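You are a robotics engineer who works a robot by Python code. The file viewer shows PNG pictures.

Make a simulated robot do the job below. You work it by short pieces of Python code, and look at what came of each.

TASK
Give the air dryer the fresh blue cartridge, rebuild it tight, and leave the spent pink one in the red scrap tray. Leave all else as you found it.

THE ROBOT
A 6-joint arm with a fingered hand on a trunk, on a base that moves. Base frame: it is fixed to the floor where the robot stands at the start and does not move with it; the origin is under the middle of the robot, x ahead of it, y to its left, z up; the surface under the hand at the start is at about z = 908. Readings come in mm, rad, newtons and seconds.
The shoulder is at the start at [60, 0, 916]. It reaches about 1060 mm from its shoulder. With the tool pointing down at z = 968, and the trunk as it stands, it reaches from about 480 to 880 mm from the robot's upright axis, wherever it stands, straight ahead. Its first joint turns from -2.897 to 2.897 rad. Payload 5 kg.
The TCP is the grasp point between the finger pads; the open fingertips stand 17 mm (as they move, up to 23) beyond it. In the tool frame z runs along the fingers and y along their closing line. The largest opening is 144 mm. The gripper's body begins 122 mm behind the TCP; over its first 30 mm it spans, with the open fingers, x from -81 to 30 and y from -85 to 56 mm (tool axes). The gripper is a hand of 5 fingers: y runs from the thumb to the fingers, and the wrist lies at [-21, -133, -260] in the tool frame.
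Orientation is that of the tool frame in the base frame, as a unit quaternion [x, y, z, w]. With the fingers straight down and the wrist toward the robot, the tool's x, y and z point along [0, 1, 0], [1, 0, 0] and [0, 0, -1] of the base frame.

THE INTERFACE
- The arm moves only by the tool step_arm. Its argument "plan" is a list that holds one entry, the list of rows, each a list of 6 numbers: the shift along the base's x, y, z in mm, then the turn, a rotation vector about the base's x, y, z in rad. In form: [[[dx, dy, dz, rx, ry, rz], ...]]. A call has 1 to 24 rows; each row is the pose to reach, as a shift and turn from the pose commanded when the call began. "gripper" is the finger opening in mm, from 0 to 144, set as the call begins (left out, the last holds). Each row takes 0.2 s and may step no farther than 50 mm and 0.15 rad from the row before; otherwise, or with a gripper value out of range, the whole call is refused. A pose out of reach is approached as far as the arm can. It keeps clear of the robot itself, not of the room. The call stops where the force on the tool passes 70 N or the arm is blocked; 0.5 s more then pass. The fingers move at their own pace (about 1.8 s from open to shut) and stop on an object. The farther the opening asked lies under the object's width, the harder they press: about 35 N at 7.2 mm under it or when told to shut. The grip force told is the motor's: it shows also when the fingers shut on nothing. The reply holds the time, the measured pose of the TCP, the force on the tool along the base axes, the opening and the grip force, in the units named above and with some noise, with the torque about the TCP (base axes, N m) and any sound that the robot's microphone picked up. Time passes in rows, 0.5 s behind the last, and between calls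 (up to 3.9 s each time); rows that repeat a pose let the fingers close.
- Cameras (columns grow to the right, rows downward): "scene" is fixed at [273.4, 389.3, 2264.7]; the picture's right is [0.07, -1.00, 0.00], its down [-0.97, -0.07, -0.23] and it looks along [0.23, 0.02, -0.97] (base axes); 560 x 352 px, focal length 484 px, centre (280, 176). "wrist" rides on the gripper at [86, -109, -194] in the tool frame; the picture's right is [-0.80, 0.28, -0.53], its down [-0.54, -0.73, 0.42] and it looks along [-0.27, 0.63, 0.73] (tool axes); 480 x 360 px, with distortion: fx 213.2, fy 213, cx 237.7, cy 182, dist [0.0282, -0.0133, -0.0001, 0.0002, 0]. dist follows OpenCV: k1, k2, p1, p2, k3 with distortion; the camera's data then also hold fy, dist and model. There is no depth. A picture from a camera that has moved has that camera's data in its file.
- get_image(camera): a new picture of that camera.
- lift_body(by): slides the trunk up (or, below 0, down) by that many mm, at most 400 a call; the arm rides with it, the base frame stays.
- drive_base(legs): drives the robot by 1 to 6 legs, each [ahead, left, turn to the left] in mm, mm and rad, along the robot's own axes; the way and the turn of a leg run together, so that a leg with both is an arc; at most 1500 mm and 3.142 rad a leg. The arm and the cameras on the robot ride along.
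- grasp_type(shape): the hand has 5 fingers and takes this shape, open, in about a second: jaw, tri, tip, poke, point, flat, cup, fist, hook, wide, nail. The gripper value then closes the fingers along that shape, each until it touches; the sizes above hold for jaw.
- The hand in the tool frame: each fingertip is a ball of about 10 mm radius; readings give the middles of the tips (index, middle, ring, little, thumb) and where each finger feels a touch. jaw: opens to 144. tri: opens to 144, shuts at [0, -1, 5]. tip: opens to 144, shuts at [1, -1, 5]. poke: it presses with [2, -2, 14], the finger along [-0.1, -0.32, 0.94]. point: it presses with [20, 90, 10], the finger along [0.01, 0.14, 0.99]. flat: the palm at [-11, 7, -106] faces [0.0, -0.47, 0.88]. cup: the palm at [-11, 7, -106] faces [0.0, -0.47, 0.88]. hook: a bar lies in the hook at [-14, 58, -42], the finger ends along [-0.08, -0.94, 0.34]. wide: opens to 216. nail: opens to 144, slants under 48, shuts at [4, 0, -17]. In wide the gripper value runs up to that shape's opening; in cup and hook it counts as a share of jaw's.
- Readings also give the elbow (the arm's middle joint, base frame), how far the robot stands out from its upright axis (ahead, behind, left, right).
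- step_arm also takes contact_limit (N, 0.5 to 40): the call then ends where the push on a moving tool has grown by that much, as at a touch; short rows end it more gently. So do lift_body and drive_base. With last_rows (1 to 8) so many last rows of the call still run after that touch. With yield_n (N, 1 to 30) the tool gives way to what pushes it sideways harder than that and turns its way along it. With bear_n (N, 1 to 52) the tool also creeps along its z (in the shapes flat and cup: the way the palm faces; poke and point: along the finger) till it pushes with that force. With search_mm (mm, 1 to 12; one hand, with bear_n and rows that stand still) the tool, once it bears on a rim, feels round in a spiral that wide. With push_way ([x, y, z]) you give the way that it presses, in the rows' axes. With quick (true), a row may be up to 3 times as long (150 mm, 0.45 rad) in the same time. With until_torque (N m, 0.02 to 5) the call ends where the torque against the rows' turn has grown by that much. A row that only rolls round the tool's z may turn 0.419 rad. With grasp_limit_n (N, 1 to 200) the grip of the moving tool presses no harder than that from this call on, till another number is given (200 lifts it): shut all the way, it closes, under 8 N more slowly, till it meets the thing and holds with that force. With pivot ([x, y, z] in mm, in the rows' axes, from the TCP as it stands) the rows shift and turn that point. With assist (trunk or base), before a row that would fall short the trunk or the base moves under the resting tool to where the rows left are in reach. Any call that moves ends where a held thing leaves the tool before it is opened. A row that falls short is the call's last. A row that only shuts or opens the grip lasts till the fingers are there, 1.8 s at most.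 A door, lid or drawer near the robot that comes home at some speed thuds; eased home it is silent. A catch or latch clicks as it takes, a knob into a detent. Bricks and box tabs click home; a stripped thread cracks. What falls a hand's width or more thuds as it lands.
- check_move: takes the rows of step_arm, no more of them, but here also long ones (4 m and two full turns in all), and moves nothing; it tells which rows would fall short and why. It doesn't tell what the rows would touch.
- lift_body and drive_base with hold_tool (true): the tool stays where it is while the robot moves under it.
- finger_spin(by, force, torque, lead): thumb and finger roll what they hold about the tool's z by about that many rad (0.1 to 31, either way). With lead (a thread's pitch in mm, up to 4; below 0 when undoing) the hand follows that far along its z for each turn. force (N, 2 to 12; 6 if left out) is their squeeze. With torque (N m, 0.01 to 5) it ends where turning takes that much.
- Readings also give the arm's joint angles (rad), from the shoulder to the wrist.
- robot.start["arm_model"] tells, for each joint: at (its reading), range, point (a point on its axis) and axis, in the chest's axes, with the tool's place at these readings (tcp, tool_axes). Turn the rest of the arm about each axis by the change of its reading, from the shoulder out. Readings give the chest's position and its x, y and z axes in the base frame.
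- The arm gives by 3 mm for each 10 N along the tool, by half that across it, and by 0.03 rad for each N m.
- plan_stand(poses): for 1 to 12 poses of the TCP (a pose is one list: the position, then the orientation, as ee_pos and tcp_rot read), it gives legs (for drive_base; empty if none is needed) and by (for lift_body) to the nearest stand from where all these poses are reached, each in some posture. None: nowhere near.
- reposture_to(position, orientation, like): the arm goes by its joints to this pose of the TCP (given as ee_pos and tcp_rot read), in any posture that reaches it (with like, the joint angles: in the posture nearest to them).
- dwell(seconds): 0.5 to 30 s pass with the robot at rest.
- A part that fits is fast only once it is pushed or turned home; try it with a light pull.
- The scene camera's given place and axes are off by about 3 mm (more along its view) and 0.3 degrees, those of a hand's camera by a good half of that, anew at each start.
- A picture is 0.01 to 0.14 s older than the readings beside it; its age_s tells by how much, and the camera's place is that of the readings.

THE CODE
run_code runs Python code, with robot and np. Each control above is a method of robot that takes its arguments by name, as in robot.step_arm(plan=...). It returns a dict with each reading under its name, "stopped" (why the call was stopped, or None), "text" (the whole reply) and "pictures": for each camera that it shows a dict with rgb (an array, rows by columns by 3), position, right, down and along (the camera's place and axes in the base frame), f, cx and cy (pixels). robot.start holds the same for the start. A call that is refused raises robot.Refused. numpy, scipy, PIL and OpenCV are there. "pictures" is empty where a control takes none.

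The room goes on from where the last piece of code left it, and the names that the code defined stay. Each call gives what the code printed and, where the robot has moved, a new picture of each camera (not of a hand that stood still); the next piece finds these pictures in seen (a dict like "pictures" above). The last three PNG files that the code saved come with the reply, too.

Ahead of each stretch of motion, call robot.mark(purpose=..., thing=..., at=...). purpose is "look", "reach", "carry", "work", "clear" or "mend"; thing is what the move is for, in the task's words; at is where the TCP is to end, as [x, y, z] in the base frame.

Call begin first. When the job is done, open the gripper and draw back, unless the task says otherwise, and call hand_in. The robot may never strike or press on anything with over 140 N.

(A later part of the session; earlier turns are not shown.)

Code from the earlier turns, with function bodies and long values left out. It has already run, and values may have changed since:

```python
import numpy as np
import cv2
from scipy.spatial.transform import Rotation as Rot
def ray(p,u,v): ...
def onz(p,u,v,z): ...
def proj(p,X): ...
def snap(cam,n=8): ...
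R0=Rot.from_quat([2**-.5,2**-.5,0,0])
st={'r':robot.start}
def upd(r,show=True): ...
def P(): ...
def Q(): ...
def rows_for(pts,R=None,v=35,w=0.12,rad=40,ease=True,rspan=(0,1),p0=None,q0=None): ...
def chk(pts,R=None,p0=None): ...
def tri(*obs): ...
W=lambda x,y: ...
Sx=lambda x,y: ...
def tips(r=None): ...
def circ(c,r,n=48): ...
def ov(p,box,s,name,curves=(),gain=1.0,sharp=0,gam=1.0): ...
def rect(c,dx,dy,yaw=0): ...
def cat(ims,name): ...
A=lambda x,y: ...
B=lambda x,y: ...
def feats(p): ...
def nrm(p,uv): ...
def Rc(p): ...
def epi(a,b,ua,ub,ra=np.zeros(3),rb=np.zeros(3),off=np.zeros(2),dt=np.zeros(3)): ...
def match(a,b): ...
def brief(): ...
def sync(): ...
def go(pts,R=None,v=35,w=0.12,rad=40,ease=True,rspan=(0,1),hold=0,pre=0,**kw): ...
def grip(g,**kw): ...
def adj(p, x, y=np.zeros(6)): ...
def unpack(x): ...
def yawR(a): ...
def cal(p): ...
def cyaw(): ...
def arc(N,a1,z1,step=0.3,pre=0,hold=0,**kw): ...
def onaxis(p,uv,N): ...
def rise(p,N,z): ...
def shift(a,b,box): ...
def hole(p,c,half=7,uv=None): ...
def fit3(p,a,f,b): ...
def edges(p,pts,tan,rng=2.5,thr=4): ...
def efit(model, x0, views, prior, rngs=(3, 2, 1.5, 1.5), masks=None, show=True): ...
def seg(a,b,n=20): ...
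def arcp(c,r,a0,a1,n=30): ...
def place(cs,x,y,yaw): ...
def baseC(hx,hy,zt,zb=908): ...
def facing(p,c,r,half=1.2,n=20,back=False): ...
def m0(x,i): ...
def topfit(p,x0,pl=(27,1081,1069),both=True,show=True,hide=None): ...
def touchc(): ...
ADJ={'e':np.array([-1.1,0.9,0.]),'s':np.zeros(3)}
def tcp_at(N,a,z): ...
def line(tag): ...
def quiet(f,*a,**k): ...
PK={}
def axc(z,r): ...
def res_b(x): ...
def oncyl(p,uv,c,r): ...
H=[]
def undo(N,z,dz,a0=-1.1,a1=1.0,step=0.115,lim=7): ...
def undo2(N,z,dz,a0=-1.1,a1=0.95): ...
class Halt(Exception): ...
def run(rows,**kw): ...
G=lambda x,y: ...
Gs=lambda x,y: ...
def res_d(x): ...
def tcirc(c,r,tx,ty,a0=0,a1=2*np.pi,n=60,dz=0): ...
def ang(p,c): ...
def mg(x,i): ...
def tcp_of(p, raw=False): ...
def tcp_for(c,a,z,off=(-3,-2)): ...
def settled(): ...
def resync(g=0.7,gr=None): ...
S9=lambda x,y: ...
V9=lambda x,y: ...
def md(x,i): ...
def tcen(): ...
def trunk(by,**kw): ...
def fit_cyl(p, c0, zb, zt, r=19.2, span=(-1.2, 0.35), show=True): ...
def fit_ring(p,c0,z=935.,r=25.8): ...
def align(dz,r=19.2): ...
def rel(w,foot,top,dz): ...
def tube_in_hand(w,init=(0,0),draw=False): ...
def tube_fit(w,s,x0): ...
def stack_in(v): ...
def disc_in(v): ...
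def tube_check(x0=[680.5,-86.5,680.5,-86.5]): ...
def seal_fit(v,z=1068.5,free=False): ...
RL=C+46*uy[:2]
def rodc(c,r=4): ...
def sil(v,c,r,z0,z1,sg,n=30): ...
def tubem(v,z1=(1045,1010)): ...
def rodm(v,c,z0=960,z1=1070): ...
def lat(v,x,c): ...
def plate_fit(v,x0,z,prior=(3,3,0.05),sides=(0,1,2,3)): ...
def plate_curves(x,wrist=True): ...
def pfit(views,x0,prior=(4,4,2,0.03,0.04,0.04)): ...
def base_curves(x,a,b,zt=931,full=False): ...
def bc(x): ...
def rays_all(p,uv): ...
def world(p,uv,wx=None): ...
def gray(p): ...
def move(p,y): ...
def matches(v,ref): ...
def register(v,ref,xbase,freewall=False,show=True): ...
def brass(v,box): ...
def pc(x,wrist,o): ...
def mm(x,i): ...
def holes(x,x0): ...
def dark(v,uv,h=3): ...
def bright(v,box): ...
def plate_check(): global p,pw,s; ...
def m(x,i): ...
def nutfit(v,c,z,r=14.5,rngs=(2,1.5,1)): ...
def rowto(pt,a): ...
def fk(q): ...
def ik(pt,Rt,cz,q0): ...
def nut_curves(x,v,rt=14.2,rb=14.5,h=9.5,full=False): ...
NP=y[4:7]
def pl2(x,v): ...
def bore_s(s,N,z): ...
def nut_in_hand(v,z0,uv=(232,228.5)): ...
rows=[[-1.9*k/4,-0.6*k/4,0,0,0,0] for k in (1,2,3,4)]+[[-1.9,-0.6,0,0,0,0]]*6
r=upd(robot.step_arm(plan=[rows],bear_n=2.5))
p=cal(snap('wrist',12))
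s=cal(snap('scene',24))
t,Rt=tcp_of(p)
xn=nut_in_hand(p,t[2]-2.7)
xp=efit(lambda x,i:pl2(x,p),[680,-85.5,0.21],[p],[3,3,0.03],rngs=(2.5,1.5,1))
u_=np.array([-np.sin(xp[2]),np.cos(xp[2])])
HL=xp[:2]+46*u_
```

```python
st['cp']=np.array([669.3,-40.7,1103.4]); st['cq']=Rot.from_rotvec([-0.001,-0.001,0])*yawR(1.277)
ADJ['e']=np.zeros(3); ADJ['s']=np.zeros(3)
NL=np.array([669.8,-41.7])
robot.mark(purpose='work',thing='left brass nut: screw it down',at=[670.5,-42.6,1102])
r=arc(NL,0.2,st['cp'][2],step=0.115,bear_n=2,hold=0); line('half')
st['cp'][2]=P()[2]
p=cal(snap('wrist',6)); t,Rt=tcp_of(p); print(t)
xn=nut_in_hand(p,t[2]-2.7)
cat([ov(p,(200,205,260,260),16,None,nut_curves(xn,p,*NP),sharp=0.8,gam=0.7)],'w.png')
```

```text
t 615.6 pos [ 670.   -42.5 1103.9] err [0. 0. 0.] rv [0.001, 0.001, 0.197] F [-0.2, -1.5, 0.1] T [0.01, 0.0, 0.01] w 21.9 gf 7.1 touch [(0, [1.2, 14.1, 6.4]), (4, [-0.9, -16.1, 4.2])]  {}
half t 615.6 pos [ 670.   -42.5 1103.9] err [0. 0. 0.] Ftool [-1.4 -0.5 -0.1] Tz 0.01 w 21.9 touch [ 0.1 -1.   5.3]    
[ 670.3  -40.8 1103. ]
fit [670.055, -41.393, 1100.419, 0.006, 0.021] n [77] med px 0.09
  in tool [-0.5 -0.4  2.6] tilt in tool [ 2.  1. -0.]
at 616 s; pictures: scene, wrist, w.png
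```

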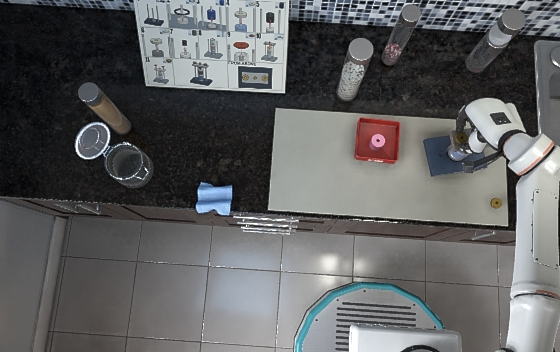

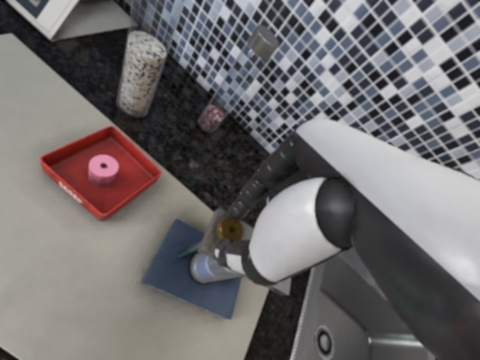

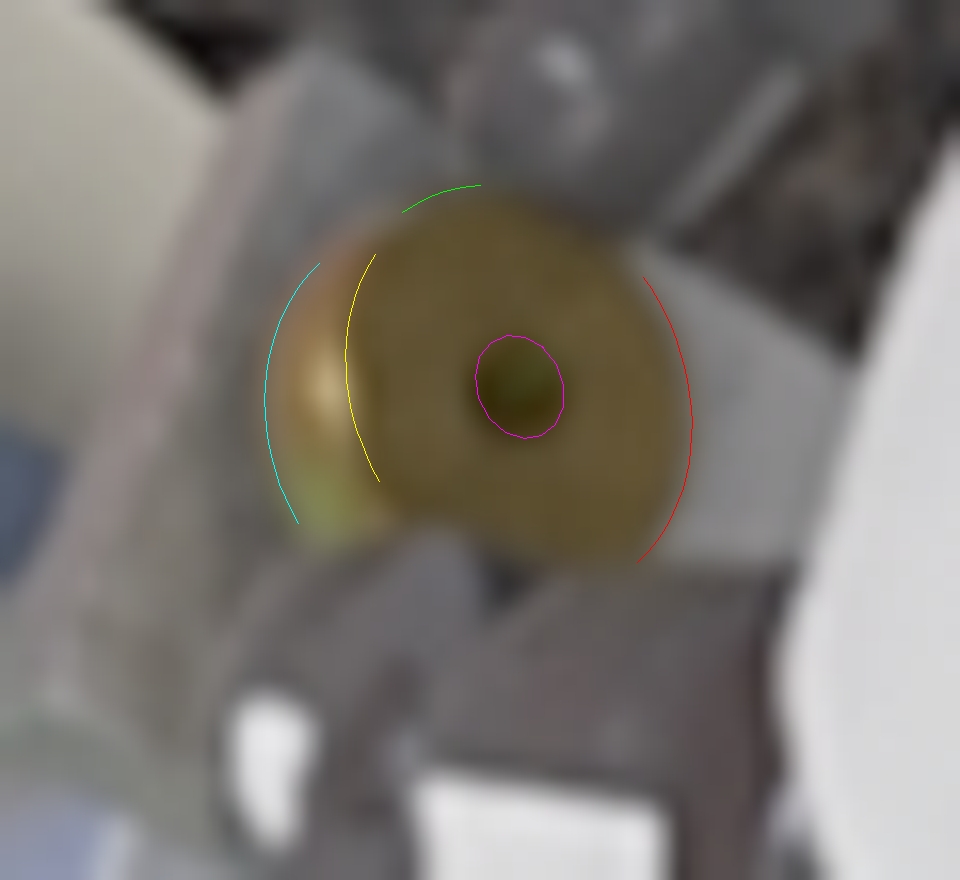

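```python
st['cp']=tcp_at(NL,0.2,1103.3); st['cq']=yawR(0.2)
def bstroke(N,a1,bear=2,step=0.115,**kw):
    r=quiet(arc,N,a1,st['cp'][2],step=step,bear_n=bear,**kw)
    if not r['stopped']:
        z=(P()[2]+settled()[0][2])/2; st['cp']=tcp_at(N,a1,z); st['cq']=yawR(a1)
    return r
r=bstroke(NL,-0.88,hold=2); line('turn'); print(r.get('mean force'))
p=cal(snap('wrist',6)); t,Rt=tcp_of(p); print(t)
xn=nut_in_hand(p,t[2]-2.7)
cat([ov(p,(180,190,280,280),10,None,nut_curves(xn,p,*NP),sharp=0.8,gam=0.7)],'w.png')
```

```text
turn t 618.6 pos [ 669.7  -41.5 1102.8] err [-0.9  1.1  0.1] Ftool [-0.   1.  -1.2] Tz 0.07 w 21.8 touch [ 0.2 -0.1  5.8]    
[-0.52, -1.36, 1.83]
[ 670.7  -41.2 1102.5]
fit [670.175, -42.737, 1097.662, -0.058, -0.045] n [64] med px 0.14
  in tool [-1.4  0.8  4.8] tilt in tool [-7. -0. -0.]
at 619 s; pictures: scene, wrist, w.png
```

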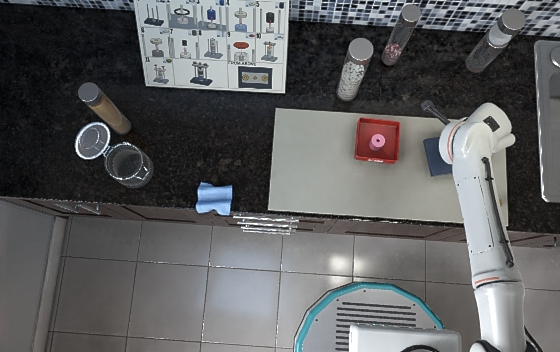

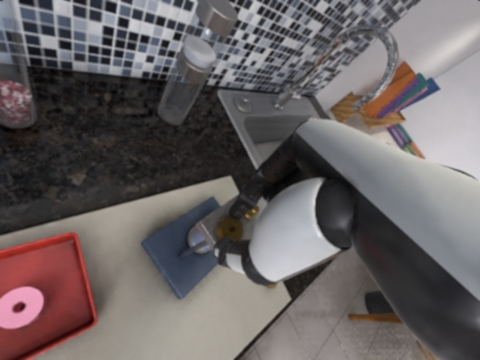

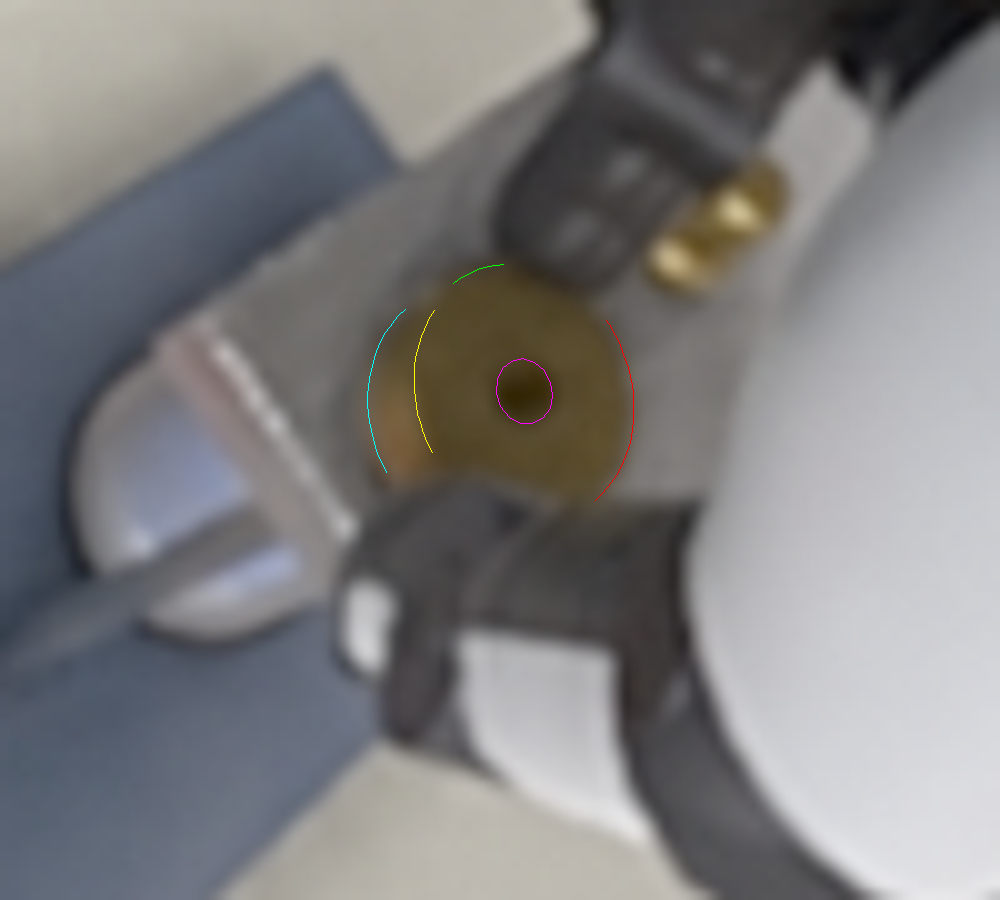

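```python
A0=-0.88; A1=1.28; TURN={'L':2.16,'R':0}
def nutuv(v):
    g=cv2.GaussianBlur((v['rgb'][...,0]-v['rgb'][...,2]).astype(np.float32),(0,0),1.5)[222:238,225:241]; j,i=np.unravel_index(np.argmin(g),g.shape)
    try: return np.array(hole(v,None,uv=(225+i+0.5,222+j+0.5),half=6))
    except ValueError: return np.array([225+i+0.5,222+j+0.5])
def cycle(k,N,z,bear=2,tq=0.15,gl=7):
    r=quiet(arc,N,A1,z,step=0.21,pre=1,gripper=41); line('back')
    if r['stopped'] or np.linalg.norm(r['ft_force'])>3: return None
    a=cal(snap('wrist',3))
    kw=dict(pre=1,hold=0,gripper=0,grasp_limit_n=gl,until_torque=tq)
    if bear: r=bstroke(N,A0,bear,**kw)
    else: r=quiet(arc,N,A0,z-0.35,step=0.115,**kw)
    line('turn'); TURN[k]+=A1-float((Q()*R0.inv()).as_rotvec()[2])
    c=cal(snap('wrist',3)); H.append((a,None,c)); print('   uv',nutuv(a),nutuv(c),'total',round(TURN[k],1))
    return r
for z in (1102.3,1102):
    r=cycle('L',NL,z)
    if r is None or r['stopped']: break
cat([ov(v,(195,200,265,265),7,None,[],sharp=0.8,gam=0.7) for h in H[-2:] for v in (h[0],h[2])],'w.png')
```

```text
back t 622.7 pos [ 669.6  -40.4 1099.1] err [-0.5  0.2 -3.2] Ftool [ 0.8 -0.  -0.3] Tz 0.04 w 44.2 touch None []   
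turn t 630.1 pos [ 671.3  -43.3 1099. ] err [ 0.7 -0.7 -0.3] Ftool [-0.1  3.4 -2.3] Tz 0.03 w 23.4 touch [ 0.4 -0.8  5.1]    
   uv [248.6 220.7] [226.8 245.8] total 4.3
back t 634.3 pos [ 668.6  -40.2 1099.5] err [-1.5  0.4 -2.5] Ftool [ 0.2  0.4 -0.3] Tz 0.01 w 42.9 touch None []   
turn t 642.0 pos [ 671.5  -43.3 1098. ] err [ 0.9 -0.7  0.3] Ftool [ 0.5  2.3 -2.9] Tz 0.06 w 27.2 touch [ 0.2 -0.5  4. ]    
   uv [248.1 221. ] [227.2 246.3] total 6.5
at 642 s; pictures: scene, wrist, w.png
```

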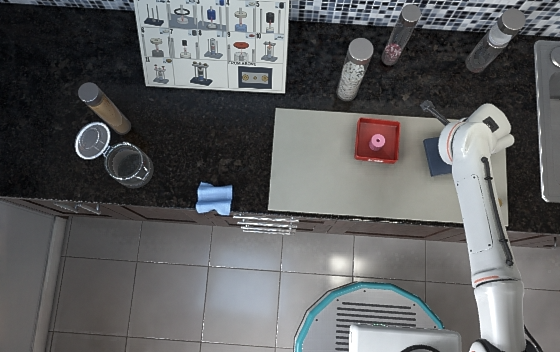

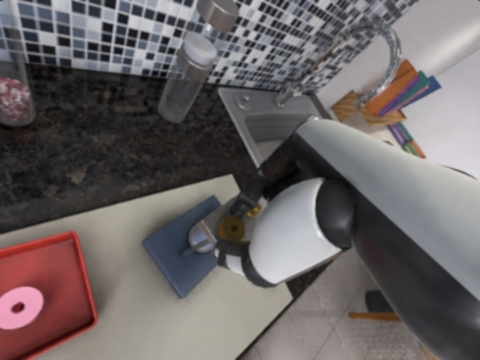

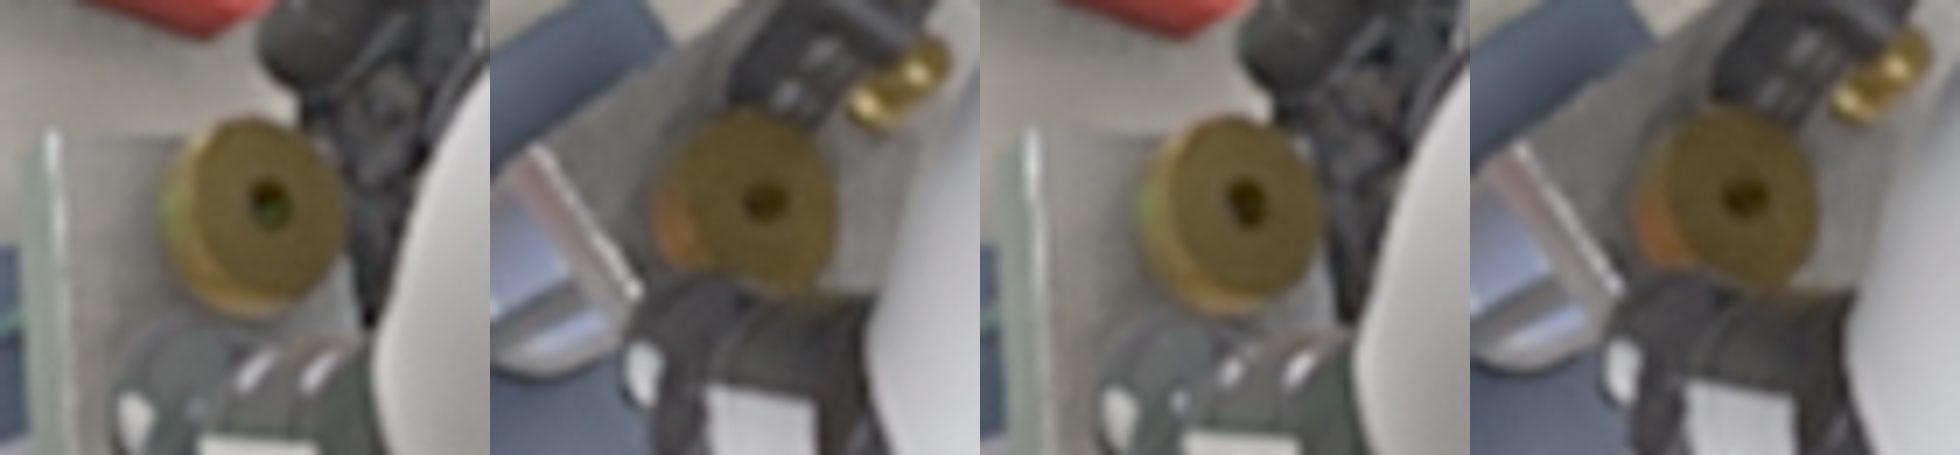

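```python
st['cp'][2]-=2.8
r=go([st['cp']+[0.4,-0.5,5.6]],v=3,hold=2); print(Q().inv().apply(r['mean force']))
p=cal(snap('wrist',6)); t,Rt=tcp_of(p); print(t)
xn=nut_in_hand(p,t[2]-1,uv=(233.5,228.8))
ov(p,(195,200,265,265),10,'w.png',nut_curves(xn,p,*NP),sharp=0.8,gam=0.7)
```

```text
t 643.2 pos [ 670.1  -43.1 1100.9] err [-0.9  0.   0.4] rv [0.001, 0.001, -0.883] F [2.95, -0.67, -4.9] T [0.03, -0.06, 0.03] w 26.7 gf 7.2 touch [(0, [1.1, 13.9, 4.6]), (4, [1.3, -14.5, 3.9])]  {}
[1.9 2.4 4.9]
[ 671.4  -42.5 1099.6]
fit [671.747, -43.514, 1097.23, -0.056, 0.012] n [70] med px 0.17
  in tool [-0.3  1.   2.4] tilt in tool [-4. -4.  0.]
at 643 s; pictures: scene, wrist, w.png
```

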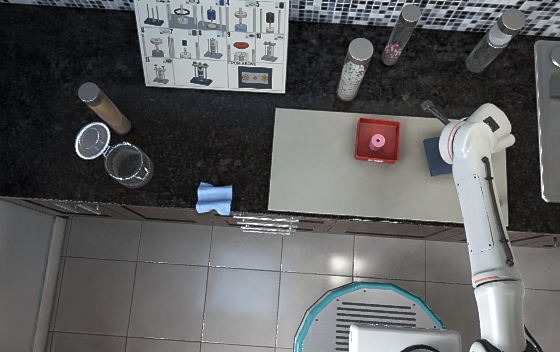

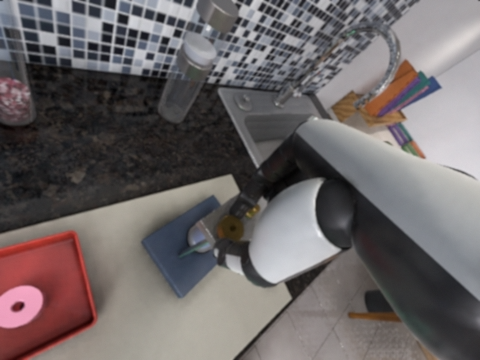

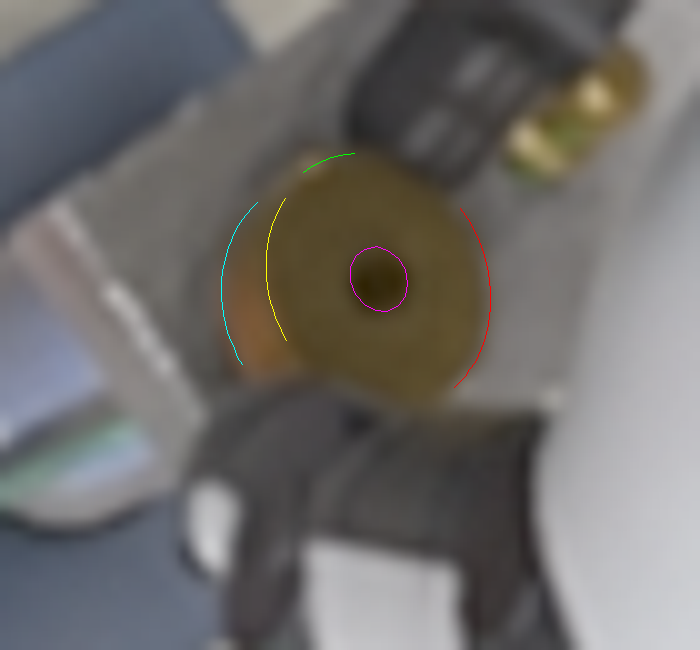

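```python
ADJ['s']=np.array([1.1,-0.7,0]); ADJ['e']=np.array([0.3,0,0])
def nutpos(v):
    t,Rt=tcp_of(v); x=quiet(nut_in_hand,v,t[2]-2,uv=(233,229)); return proj(v,x[:3])[0]
nutuv=nutpos
for z in (1101.0,1100.8,1100.6):
    r=cycle('L',NL,z,bear=0)
    if r is None or r['stopped'] or np.linalg.norm(r['ft_force'][:2])>4.5: break
cat([ov(v,(195,200,265,265),7,None,[],sharp=0.8,gam=0.7) for h in H[-2:] for v in (h[0],h[2])],'w.png')
```

```text
back t 648.3 pos [ 671.2  -39.9 1103.7] err [0.8 0.7 2.7] Ftool [0.9 0.1 0.8] Tz -0.01 w 41.0 touch None []   
turn t 654.9 pos [ 671.9  -42.  1103.2] err [0.2 1.3 2.5] Ftool [-4.  -0.2 -0.4] Tz 0.02 w 23.9 touch [-0.2 -0.1  5.1]    
   uv [231.1 229.5] [232.2 229.6] total 8.6
back t 660.0 pos [ 671.1  -39.7 1102.5] err [0.7 0.9 1.7] Ftool [ 0.5 -0.4  0.6] Tz 0.02 w 40.2 touch None []   
turn t 666.4 pos [ 672.5  -42.8 1102.7] err [0.8 0.5 2.2] Ftool [-4.6 -1.   0.5] Tz 0.02 w 20.0 touch [ 0.2 -2.5  5.9]    
   uv [231.6 229.7] [231.8 230.9] total 10.8
at 666 s; pictures: scene, wrist, w.png
```

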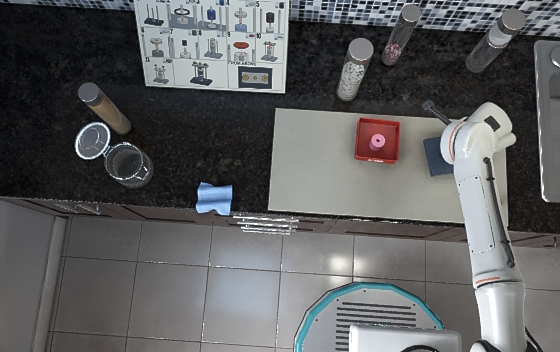

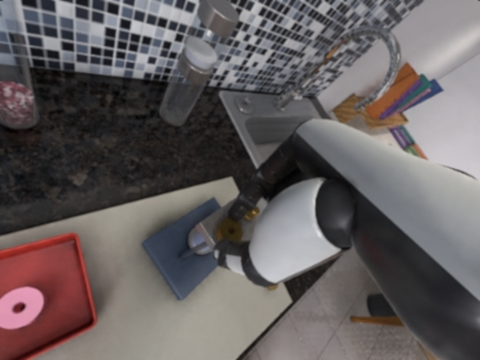

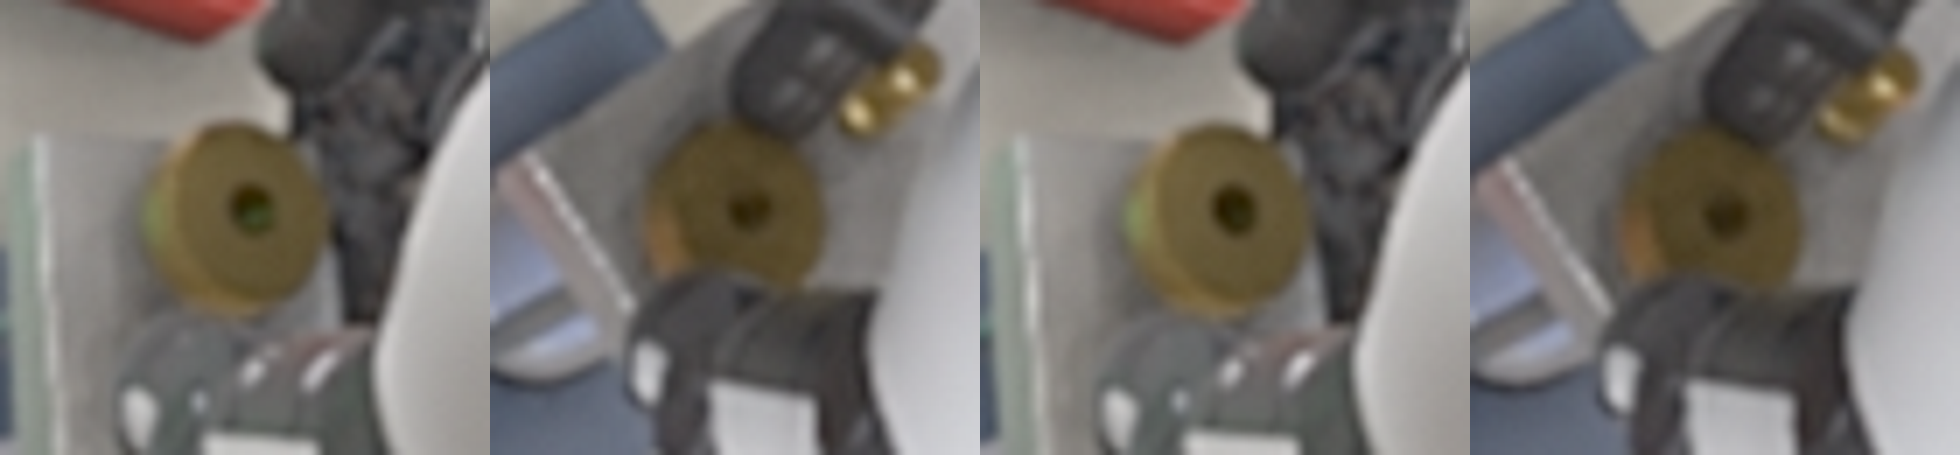

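```python
st['cp']=st['cp']+[0.7,0.8,2.2]
ADJ['s']=np.array([0.2,-0.4,0]); ADJ['e']=np.array([0.1,0,0])
for z in (1100.8,1100.6,1100.4):
    r=cycle('L',NL,z,bear=0)
    if r is None or r['stopped'] or np.linalg.norm(r['ft_force'][:2])>4.5: break
cat([ov(v,(195,200,265,265),7,None,[],sharp=0.8,gam=0.7) for h in H[-2:] for v in (h[0],h[2])],'w.png')
```

```text
back t 671.5 pos [ 669.3  -41.8 1101.2] err [-0.9 -1.2  0.4] Ftool [ 0.2 -0.4 -0.2] Tz 0.01 w 42.6 touch None []   
turn t 678.1 pos [ 669.7  -43.3 1100.8] err [-1.1 -0.3  0.3] Ftool [1.7 2.  0.1] Tz -0.03 w 26.8 touch [-0.2 -1.4  4.3]    
   uv [232.3 229.7] [232.  229.4] total 13.0
back t 682.2 pos [ 671.2  -41.7 1100.5] err [ 1.  -1.1 -0.1] Ftool [ 0.1  0.2 -0.5] Tz -0.02 w 40.7 touch None []   
turn t 688.8 pos [ 670.2  -42.4 1100.4] err [-0.6  0.6  0.2] Ftool [-1.  -2.2 -0.3] Tz 0.03 w 25.6 touch [-0.3 -0.8  4.3]    
   uv [232.5 229.1] [232.3 228.9] total 15.1
back t 692.9 pos [ 671.2  -40.  1101.1] err [1.  0.6 0.7] Ftool [-0.2 -0.   1.1] Tz -0.01 w 43.0 touch None []   
turn t 699.6 pos [ 671.8  -42.9 1101.2] err [1.  0.1 1.1] Ftool [ 1.7  2.  -0.3] Tz 0.06 w 23.4 touch [-0.7 -0.5  4.6]    
   uv [231.6 230.2] [232.1 229.2] total 17.3
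at 700 s; pictures: scene, wrist, w.png
```

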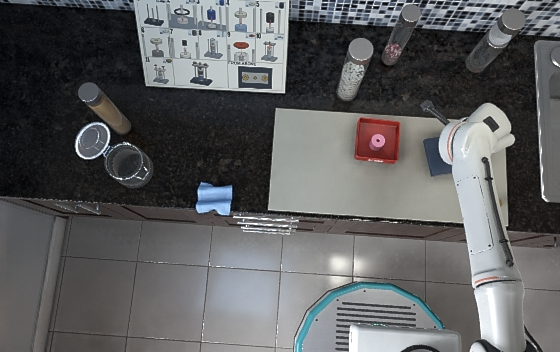

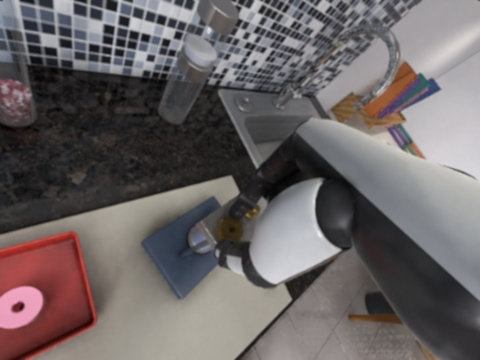

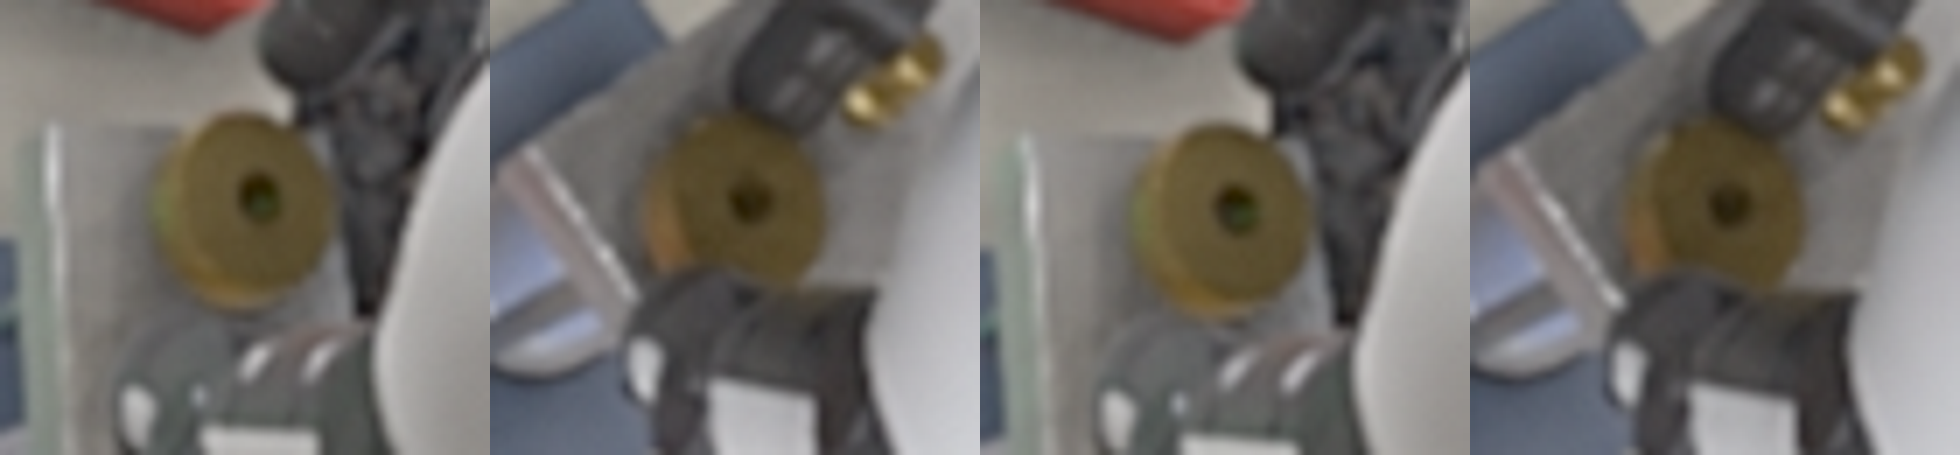

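```python
for z in (1100.1,1099.9,1099.7,1099.6,1099.5):
    r=cycle('L',NL,z,bear=0,tq=0.12,gl=9)
    if r is None or r['stopped'] or np.linalg.norm(r['ft_force'][:2])>4.5 or r['ft_torque'][2]>0.1: break
cat([ov(v,(195,200,265,265),7,None,[],sharp=0.8,gam=0.7) for h in H[-2:] for v in (h[0],h[2])],'w.png')
```

```text
back t 703.7 pos [ 669.6  -42.  1100.1] err [-0.6 -1.4  0. ] Ftool [ 0.3 -0.9 -0.1] Tz 0.01 w 42.0 touch None []   
turn t 710.6 pos [ 671.9  -42.6 1099.7] err [ 1.1  0.4 -0. ] Ftool [-0.6  0.1  0.1] Tz 0.02 w 24.2 touch [ 0.1 -1.6  5.1]    
   uv [232.2 228.7] [231.9 229.7] total 19.4
back t 714.9 pos [ 669.8  -41.8 1099.2] err [-0.4 -1.2 -0.7] Ftool [ 0.6  0.  -0.3] Tz 0.01 w 40.6 touch None []   
turn t 721.5 pos [ 669.9  -43.6 1100.2] err [-0.9 -0.6  0.6] Ftool [-0.8  0.6 -0.6] Tz 0.03 w 24.5 touch [ 0.7 -1.8  5.2]    
   uv [232.  228.8] [232.  229.6] total 21.6
back t 725.8 pos [ 671.   -40.8 1100.8] err [ 0.8 -0.2  1.1] Ftool [0.2 0.4 1. ] Tz 0.0 w 42.0 touch None []   
turn t 732.5 pos [ 670.5  -43.4 1098.1] err [-0.3 -0.4 -1.3] Ftool [-1.7  0.7 -0.2] Tz 0.06 w 24.5 touch [ 0.9 -0.4  4.5]    
   uv [231.9 229.9] [231.9 229.1] total 23.8
back t 736.6 pos [ 670.8  -40.3 1100.5] err [0.6 0.3 0.9] Ftool [-1.1 -0.1  0.1] Tz 0.06 w 41.5 touch None []   
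turn t 743.2 pos [ 671.1  -43.7 1099.2] err [ 0.3 -0.7 -0. ] Ftool [-2.4  1.5 -0.5] Tz 0.04 w 24.5 touch [ 0.4 -1.3  5.1]    
   uv [231.5 229.6] [231.3 229.5] total 25.9
back t 747.4 pos [ 671.2  -43.  1099.6] err [ 1.  -2.4  0.1] Ftool [-0.3 -0.3 -0.2] Tz -0.03 w 41.1 touch None []   
turn t 754.1 pos [ 671.9  -43.4 1099.2] err [ 1.1 -0.4  0. ] Ftool [-0.9 -0.6 -0.7] Tz 0.03 w 24.7 touch [-0.2 -1.6  5.3]    
   uv [232.  229.5] [231.1 229.9] total 28.1
at 754 s; pictures: scene, wrist, w.png
```

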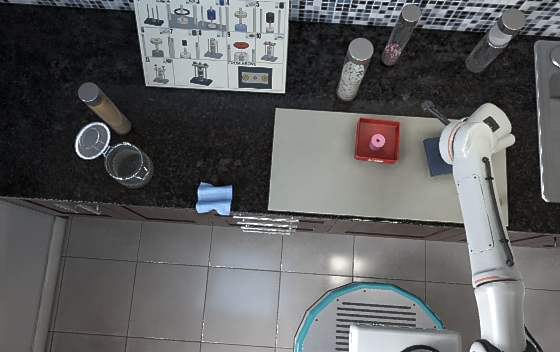

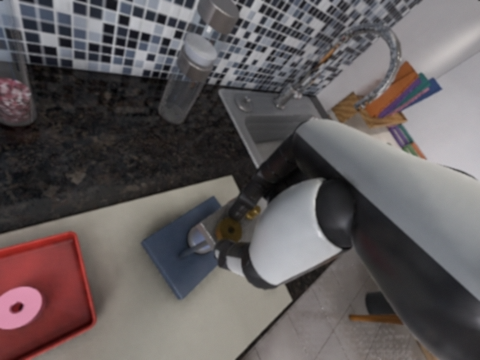

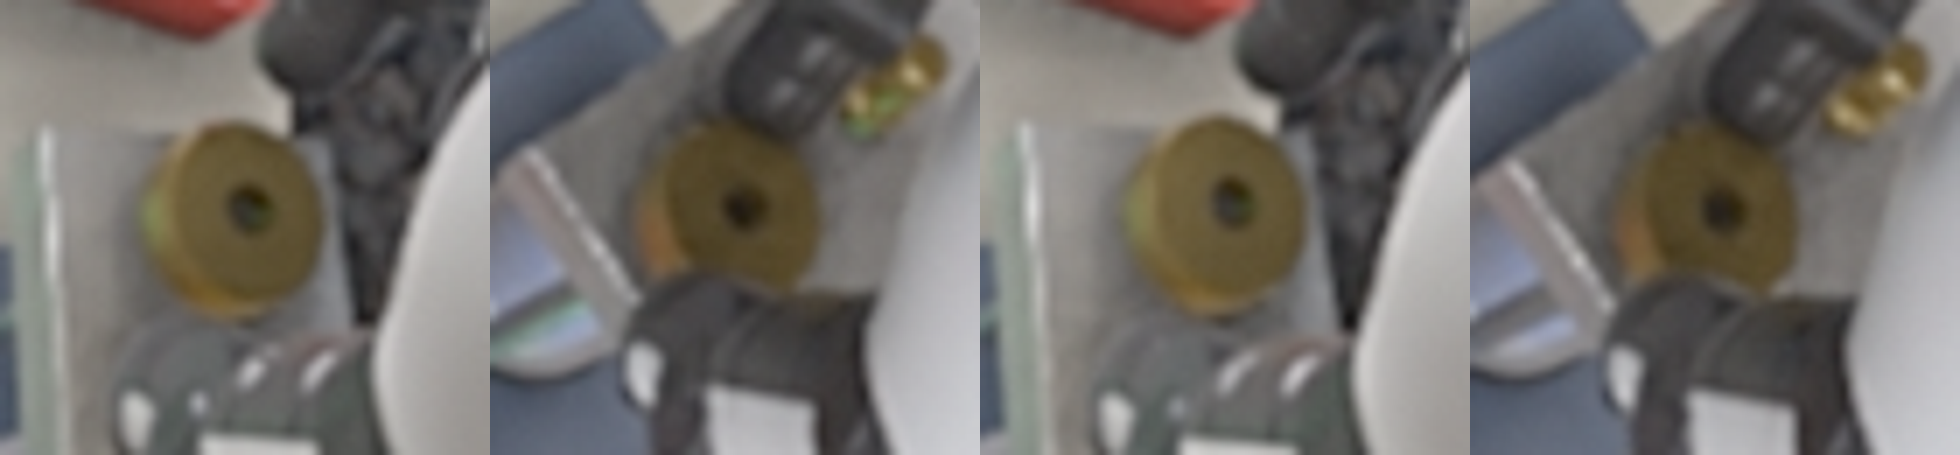

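```python
def nut_height(v,N=RL,sg=1,uv=(232,229.5),x0=(680,-86,0.21),pl=pl2):
    xp=efit(lambda x,i:pl(x,v),list(x0),[v],[3,3,0.03],rngs=(2.5,1.5,1),show=False); u_=np.array([-np.sin(xp[2]),np.cos(xp[2])]); Hh=xp[:2]+sg*46*u_
    c=onz(v,*uv,1098); x=efit(lambda x,i:nut_curves([x[0],x[1],1098,0,0],v,*NP,True),c[:2],[v],[3,3],rngs=(2,1.5,1),show=False)
    o=v['position']; d=np.r_[x,1098]-o; k=((Hh-o[:2])@d[:2])/(d[:2]@d[:2]); q=o+k*d
    return q[2],q[:2]-Hh
print(len(H))
for i,h in enumerate(H[-12:]):
    z,e=nut_height(h[0]); print(i,round(z,2),e)
cat([ov(h[0],(215,212,250,247),9,None,[],sharp=0.8,gam=0.7) for h in H[-12::2]],'w.png')
cat([ov(h[0],(215,212,250,247),9,None,[],sharp=0.8,gam=0.7) for h in H[:6]],'w2.png')
```

```text
24
0 1100.93 [ 0.1 -0.1]
1 1100.05 [ 0.2 -0.3]
2 1100.27 [ 0. -0.]
3 1100.23 [-0.3  0.5]
4 1099.48 [-0.2  0.2]
5 1098.52 [ 0. -0.]
6 1098.47 [-0.1  0.2]
7 1097.17 [ 0.5 -0.7]
8 1097.62 [-0.1  0.1]
9 1096.8 [ 0. -0.]
10 1096.38 [ 0.4 -0.6]
11 1096.69 [-0.  0.]
at 754 s; pictures: w.png, w2.png
```

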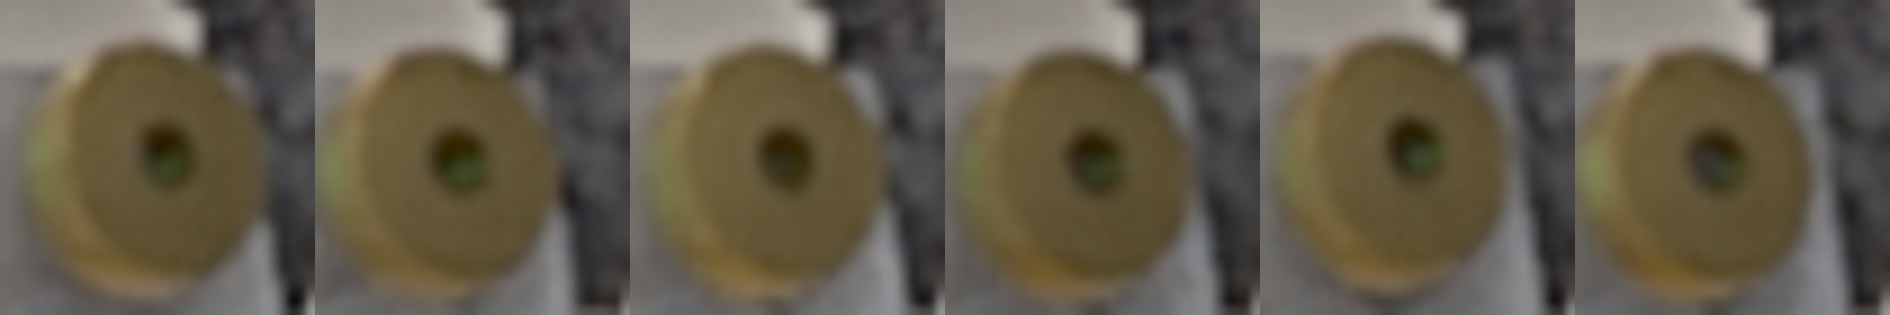

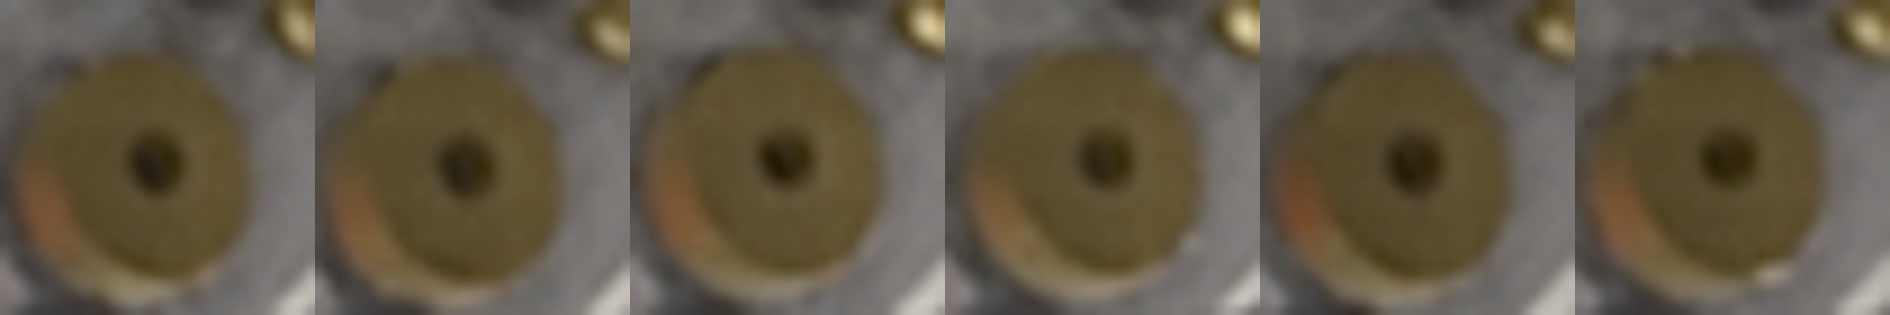

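```python
cat([ov(H[i][0],(190,205,270,360),5,None,[],sharp=0.8,gam=0.8) for i in (-12,-5,-2,-1)],'w.png')
def pl3(x,v):
    Rp=Rot.from_rotvec([0,0,x[3]])*Rot.from_rotvec([x[4],x[5],0]); c=np.array(x[:3]); T=lambda q:Rp.apply(q)+c; a,b=27.4,62
    return [T(q) for q in [seg([-a,b-3,0],[-a,-b+3,0],50),seg([-a+3,b,0],[0,b,0],20),seg([a,-20,0],[a,-b+3,0],25),seg([-a+3,-b,0],[a-3,-b,0],25)]]
for i in range(-12,0):
    v=H[i][0]; x=efit(lambda x,i:pl3(x,v),[680,-86,1081,0.21,0,0],[v],[3,3,3,0.03,0.08,0.01],rngs=(2.5,1.5,1))
cat([ov(H[i][0],(215,315,255,355),11,None,[],sharp=0.8,gam=0.8) for i in (-12,-5,-2,-1)],'w2.png')
```

```text
fit [678.273, -85.684, 1083.076, 0.214, 0.008, 0.008] n [103] med px 0.12
fit [678.708, -87.683, 1081.828, 0.214, 0.001, 0.004] n [104] med px 0.13
fit [678.812, -87.874, 1082.178, 0.218, 0.007, 0.006] n [100] med px 0.1
fit [679.273, -85.324, 1083.76, 0.219, -0.001, 0.005] n [106] med px 0.11
fit [679.322, -86.92, 1083.439, 0.219, 0.008, 0.004] n [106] med px 0.11
fit [679.136, -85.89, 1082.276, 0.212, -0.003, 0.005] n [103] med px 0.1
fit [678.646, -85.09, 1083.031, 0.21, -0.01, 0.011] n [105] med px 0.12
fit [679.145, -87.386, 1081.407, 0.217, 0.007, 0.008] n [101] med px 0.11
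fit [678.277, -86.243, 1082.699, 0.218, 0.005, 0.004] n [97] med px 0.1
fit [678.396, -86.031, 1082.609, 0.216, 0.006, 0.003] n [106] med px 0.13
fit [678.479, -87.08, 1081.074, 0.216, 0.005, 0.004] n [103] med px 0.1
fit [679.895, -86.473, 1082.994, 0.222, 0.007, 0.004] n [104] med px 0.12
at 754 s; pictures: w.png, w2.png
```

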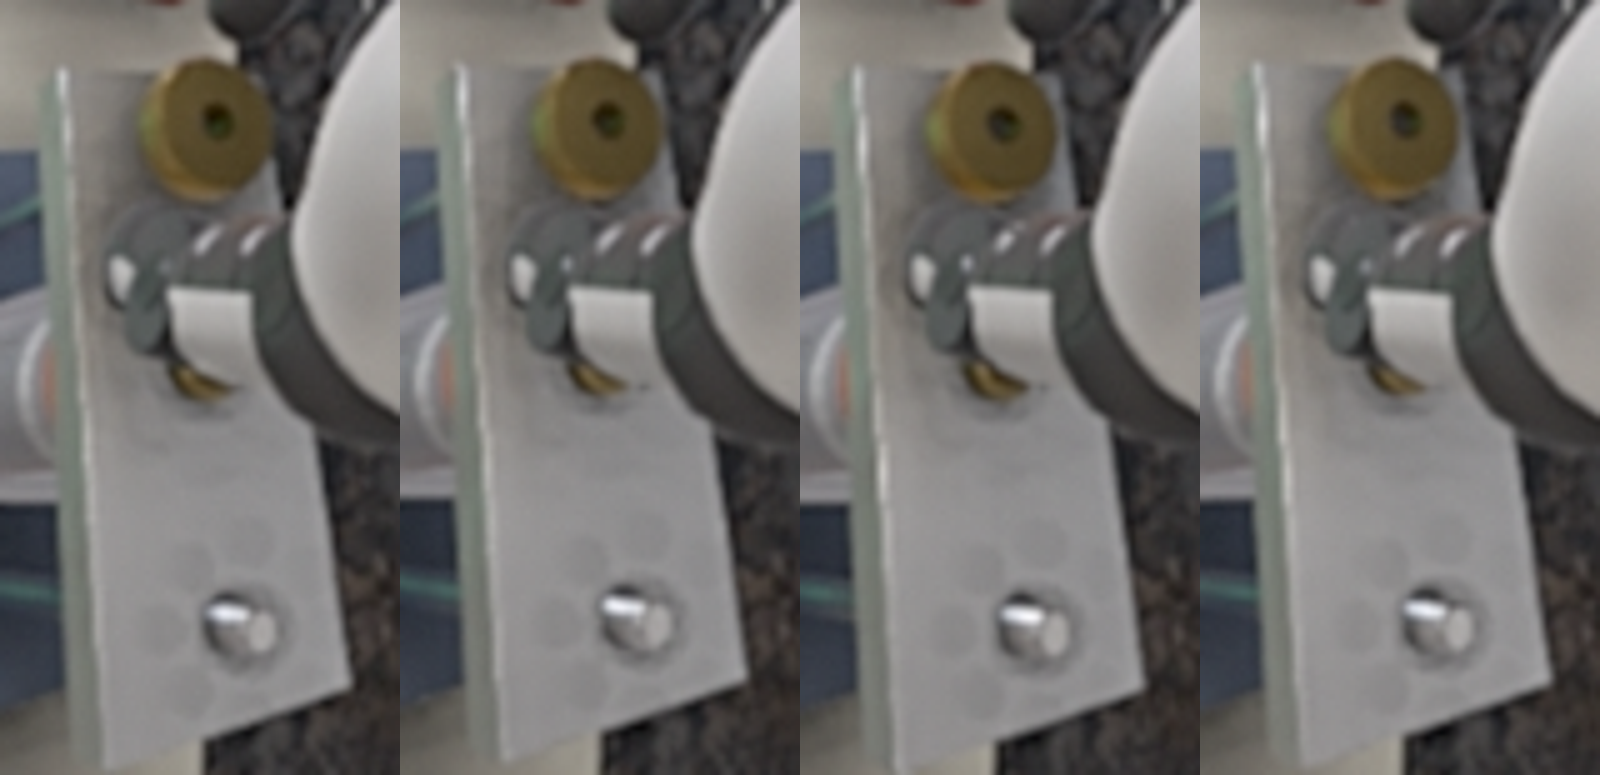

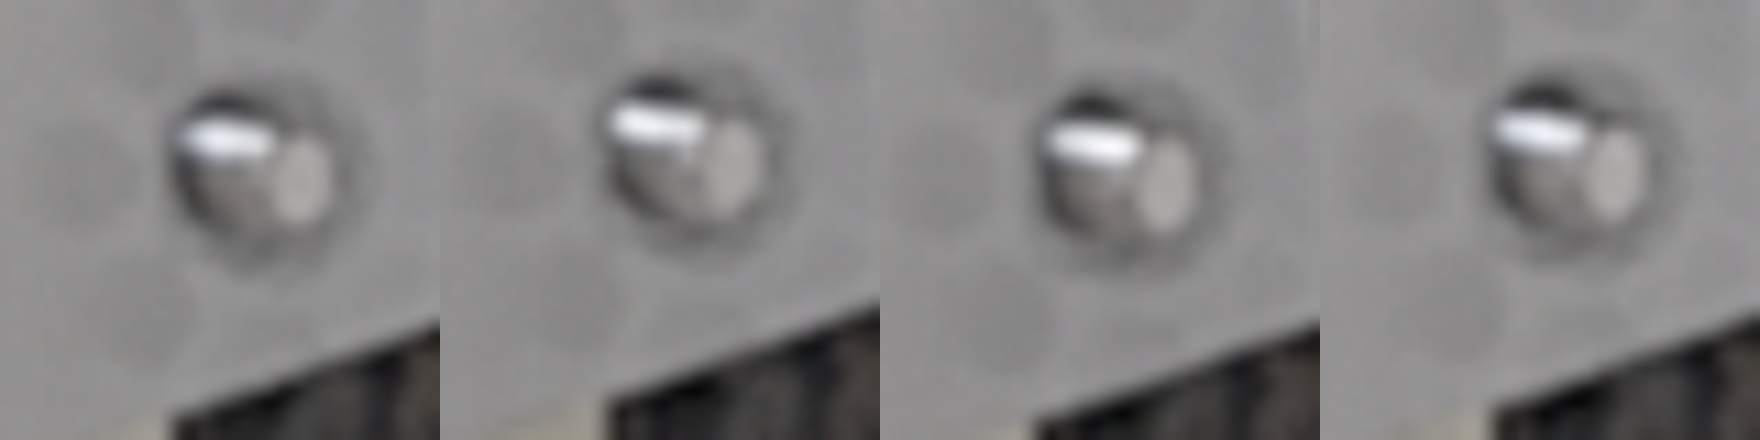

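```python
def ptilt(v): return efit(lambda x,i:pl3(x,v),[679,-86,1082,0.215,0,0],[v],[3,3,3,0.03,0.08,0.01],rngs=(2.5,1.5,1),show=False)[4]
r=cycle('L',NL,1099.5,bear=0,tq=0.12,gl=9)
print('nut z',nut_height(H[-1][0]),'tilt',round(ptilt(H[-1][0]),3))
cat([ov(H[-1][0],(190,205,270,360),5,None,[],sharp=0.8,gam=0.8),ov(H[-1][2],(170,180,290,290),7,None,[],sharp=0.8,gam=0.8)],'w.png')
print(r['text'])
```

```text
back t 758.2 pos [ 670.9  -41.4 1098.6] err [ 0.7 -0.8 -0.9] Ftool [ 0.2  0.2 -0.6] Tz -0.02 w 41.0 touch None []   
turn t 764.9 pos [ 670.9  -43.2 1098.9] err [ 0.1 -0.2 -0.2] Ftool [-1.4  1.2 -0.1] Tz 0.07 w 24.2 touch [ 0.7 -1.7  5.6]    
   uv [231.6 228.3] [231.  229.2] total 30.3
nut z (np.float64(1096.956192898582), array([ 0.7, -0.9])) tilt -0.022
t: 764.9
ee_pos: [670.9, -43.2, 1098.9]
tcp_rot: [0.941, 0.338, 0.0, 0.0]
ft_force: [-0.3, -1.8, 0.1]
ft_torque: [0.01, -0.02, 0.07]
width: 24.2
finger_force: 9.1
shape: tip
fingertips: [[-0.2, 19.4, 5.8], [-11.7, -3.3, -82.9], [-35.6, -6.8, -93.1], [-52.4, -7.4, -99.9], [0.7, -24.4, 3.9]]
touch: [[0.3, 12.5, 6.1], -, -, -, [1.0, -15.8, 5.1]]
joint angles: [-0.089, 0.18, 0.0, 1.628, -0.949, 1.203, 0.887]
elbow: [163.1, 7.8, 1417.7]
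joints allow a turn about the tool's z of: [1.396, -2.618]
trunk travel left (down, up): [-486.0, 104.0]
robot x, y, heading: [-0.2, 0.7, 0.001]
stands out: [729.0, 319.0, 319.0, 319.0]
chest position: [1.6, 0.5, 1077.9]
chest axes: [[1.0, 0.0, -0.0011], [0.0, 1.0, -0.0004], [0.0011, 0.0004, 1.0]]
at 765 s; pictures: scene, wrist, w.png
```

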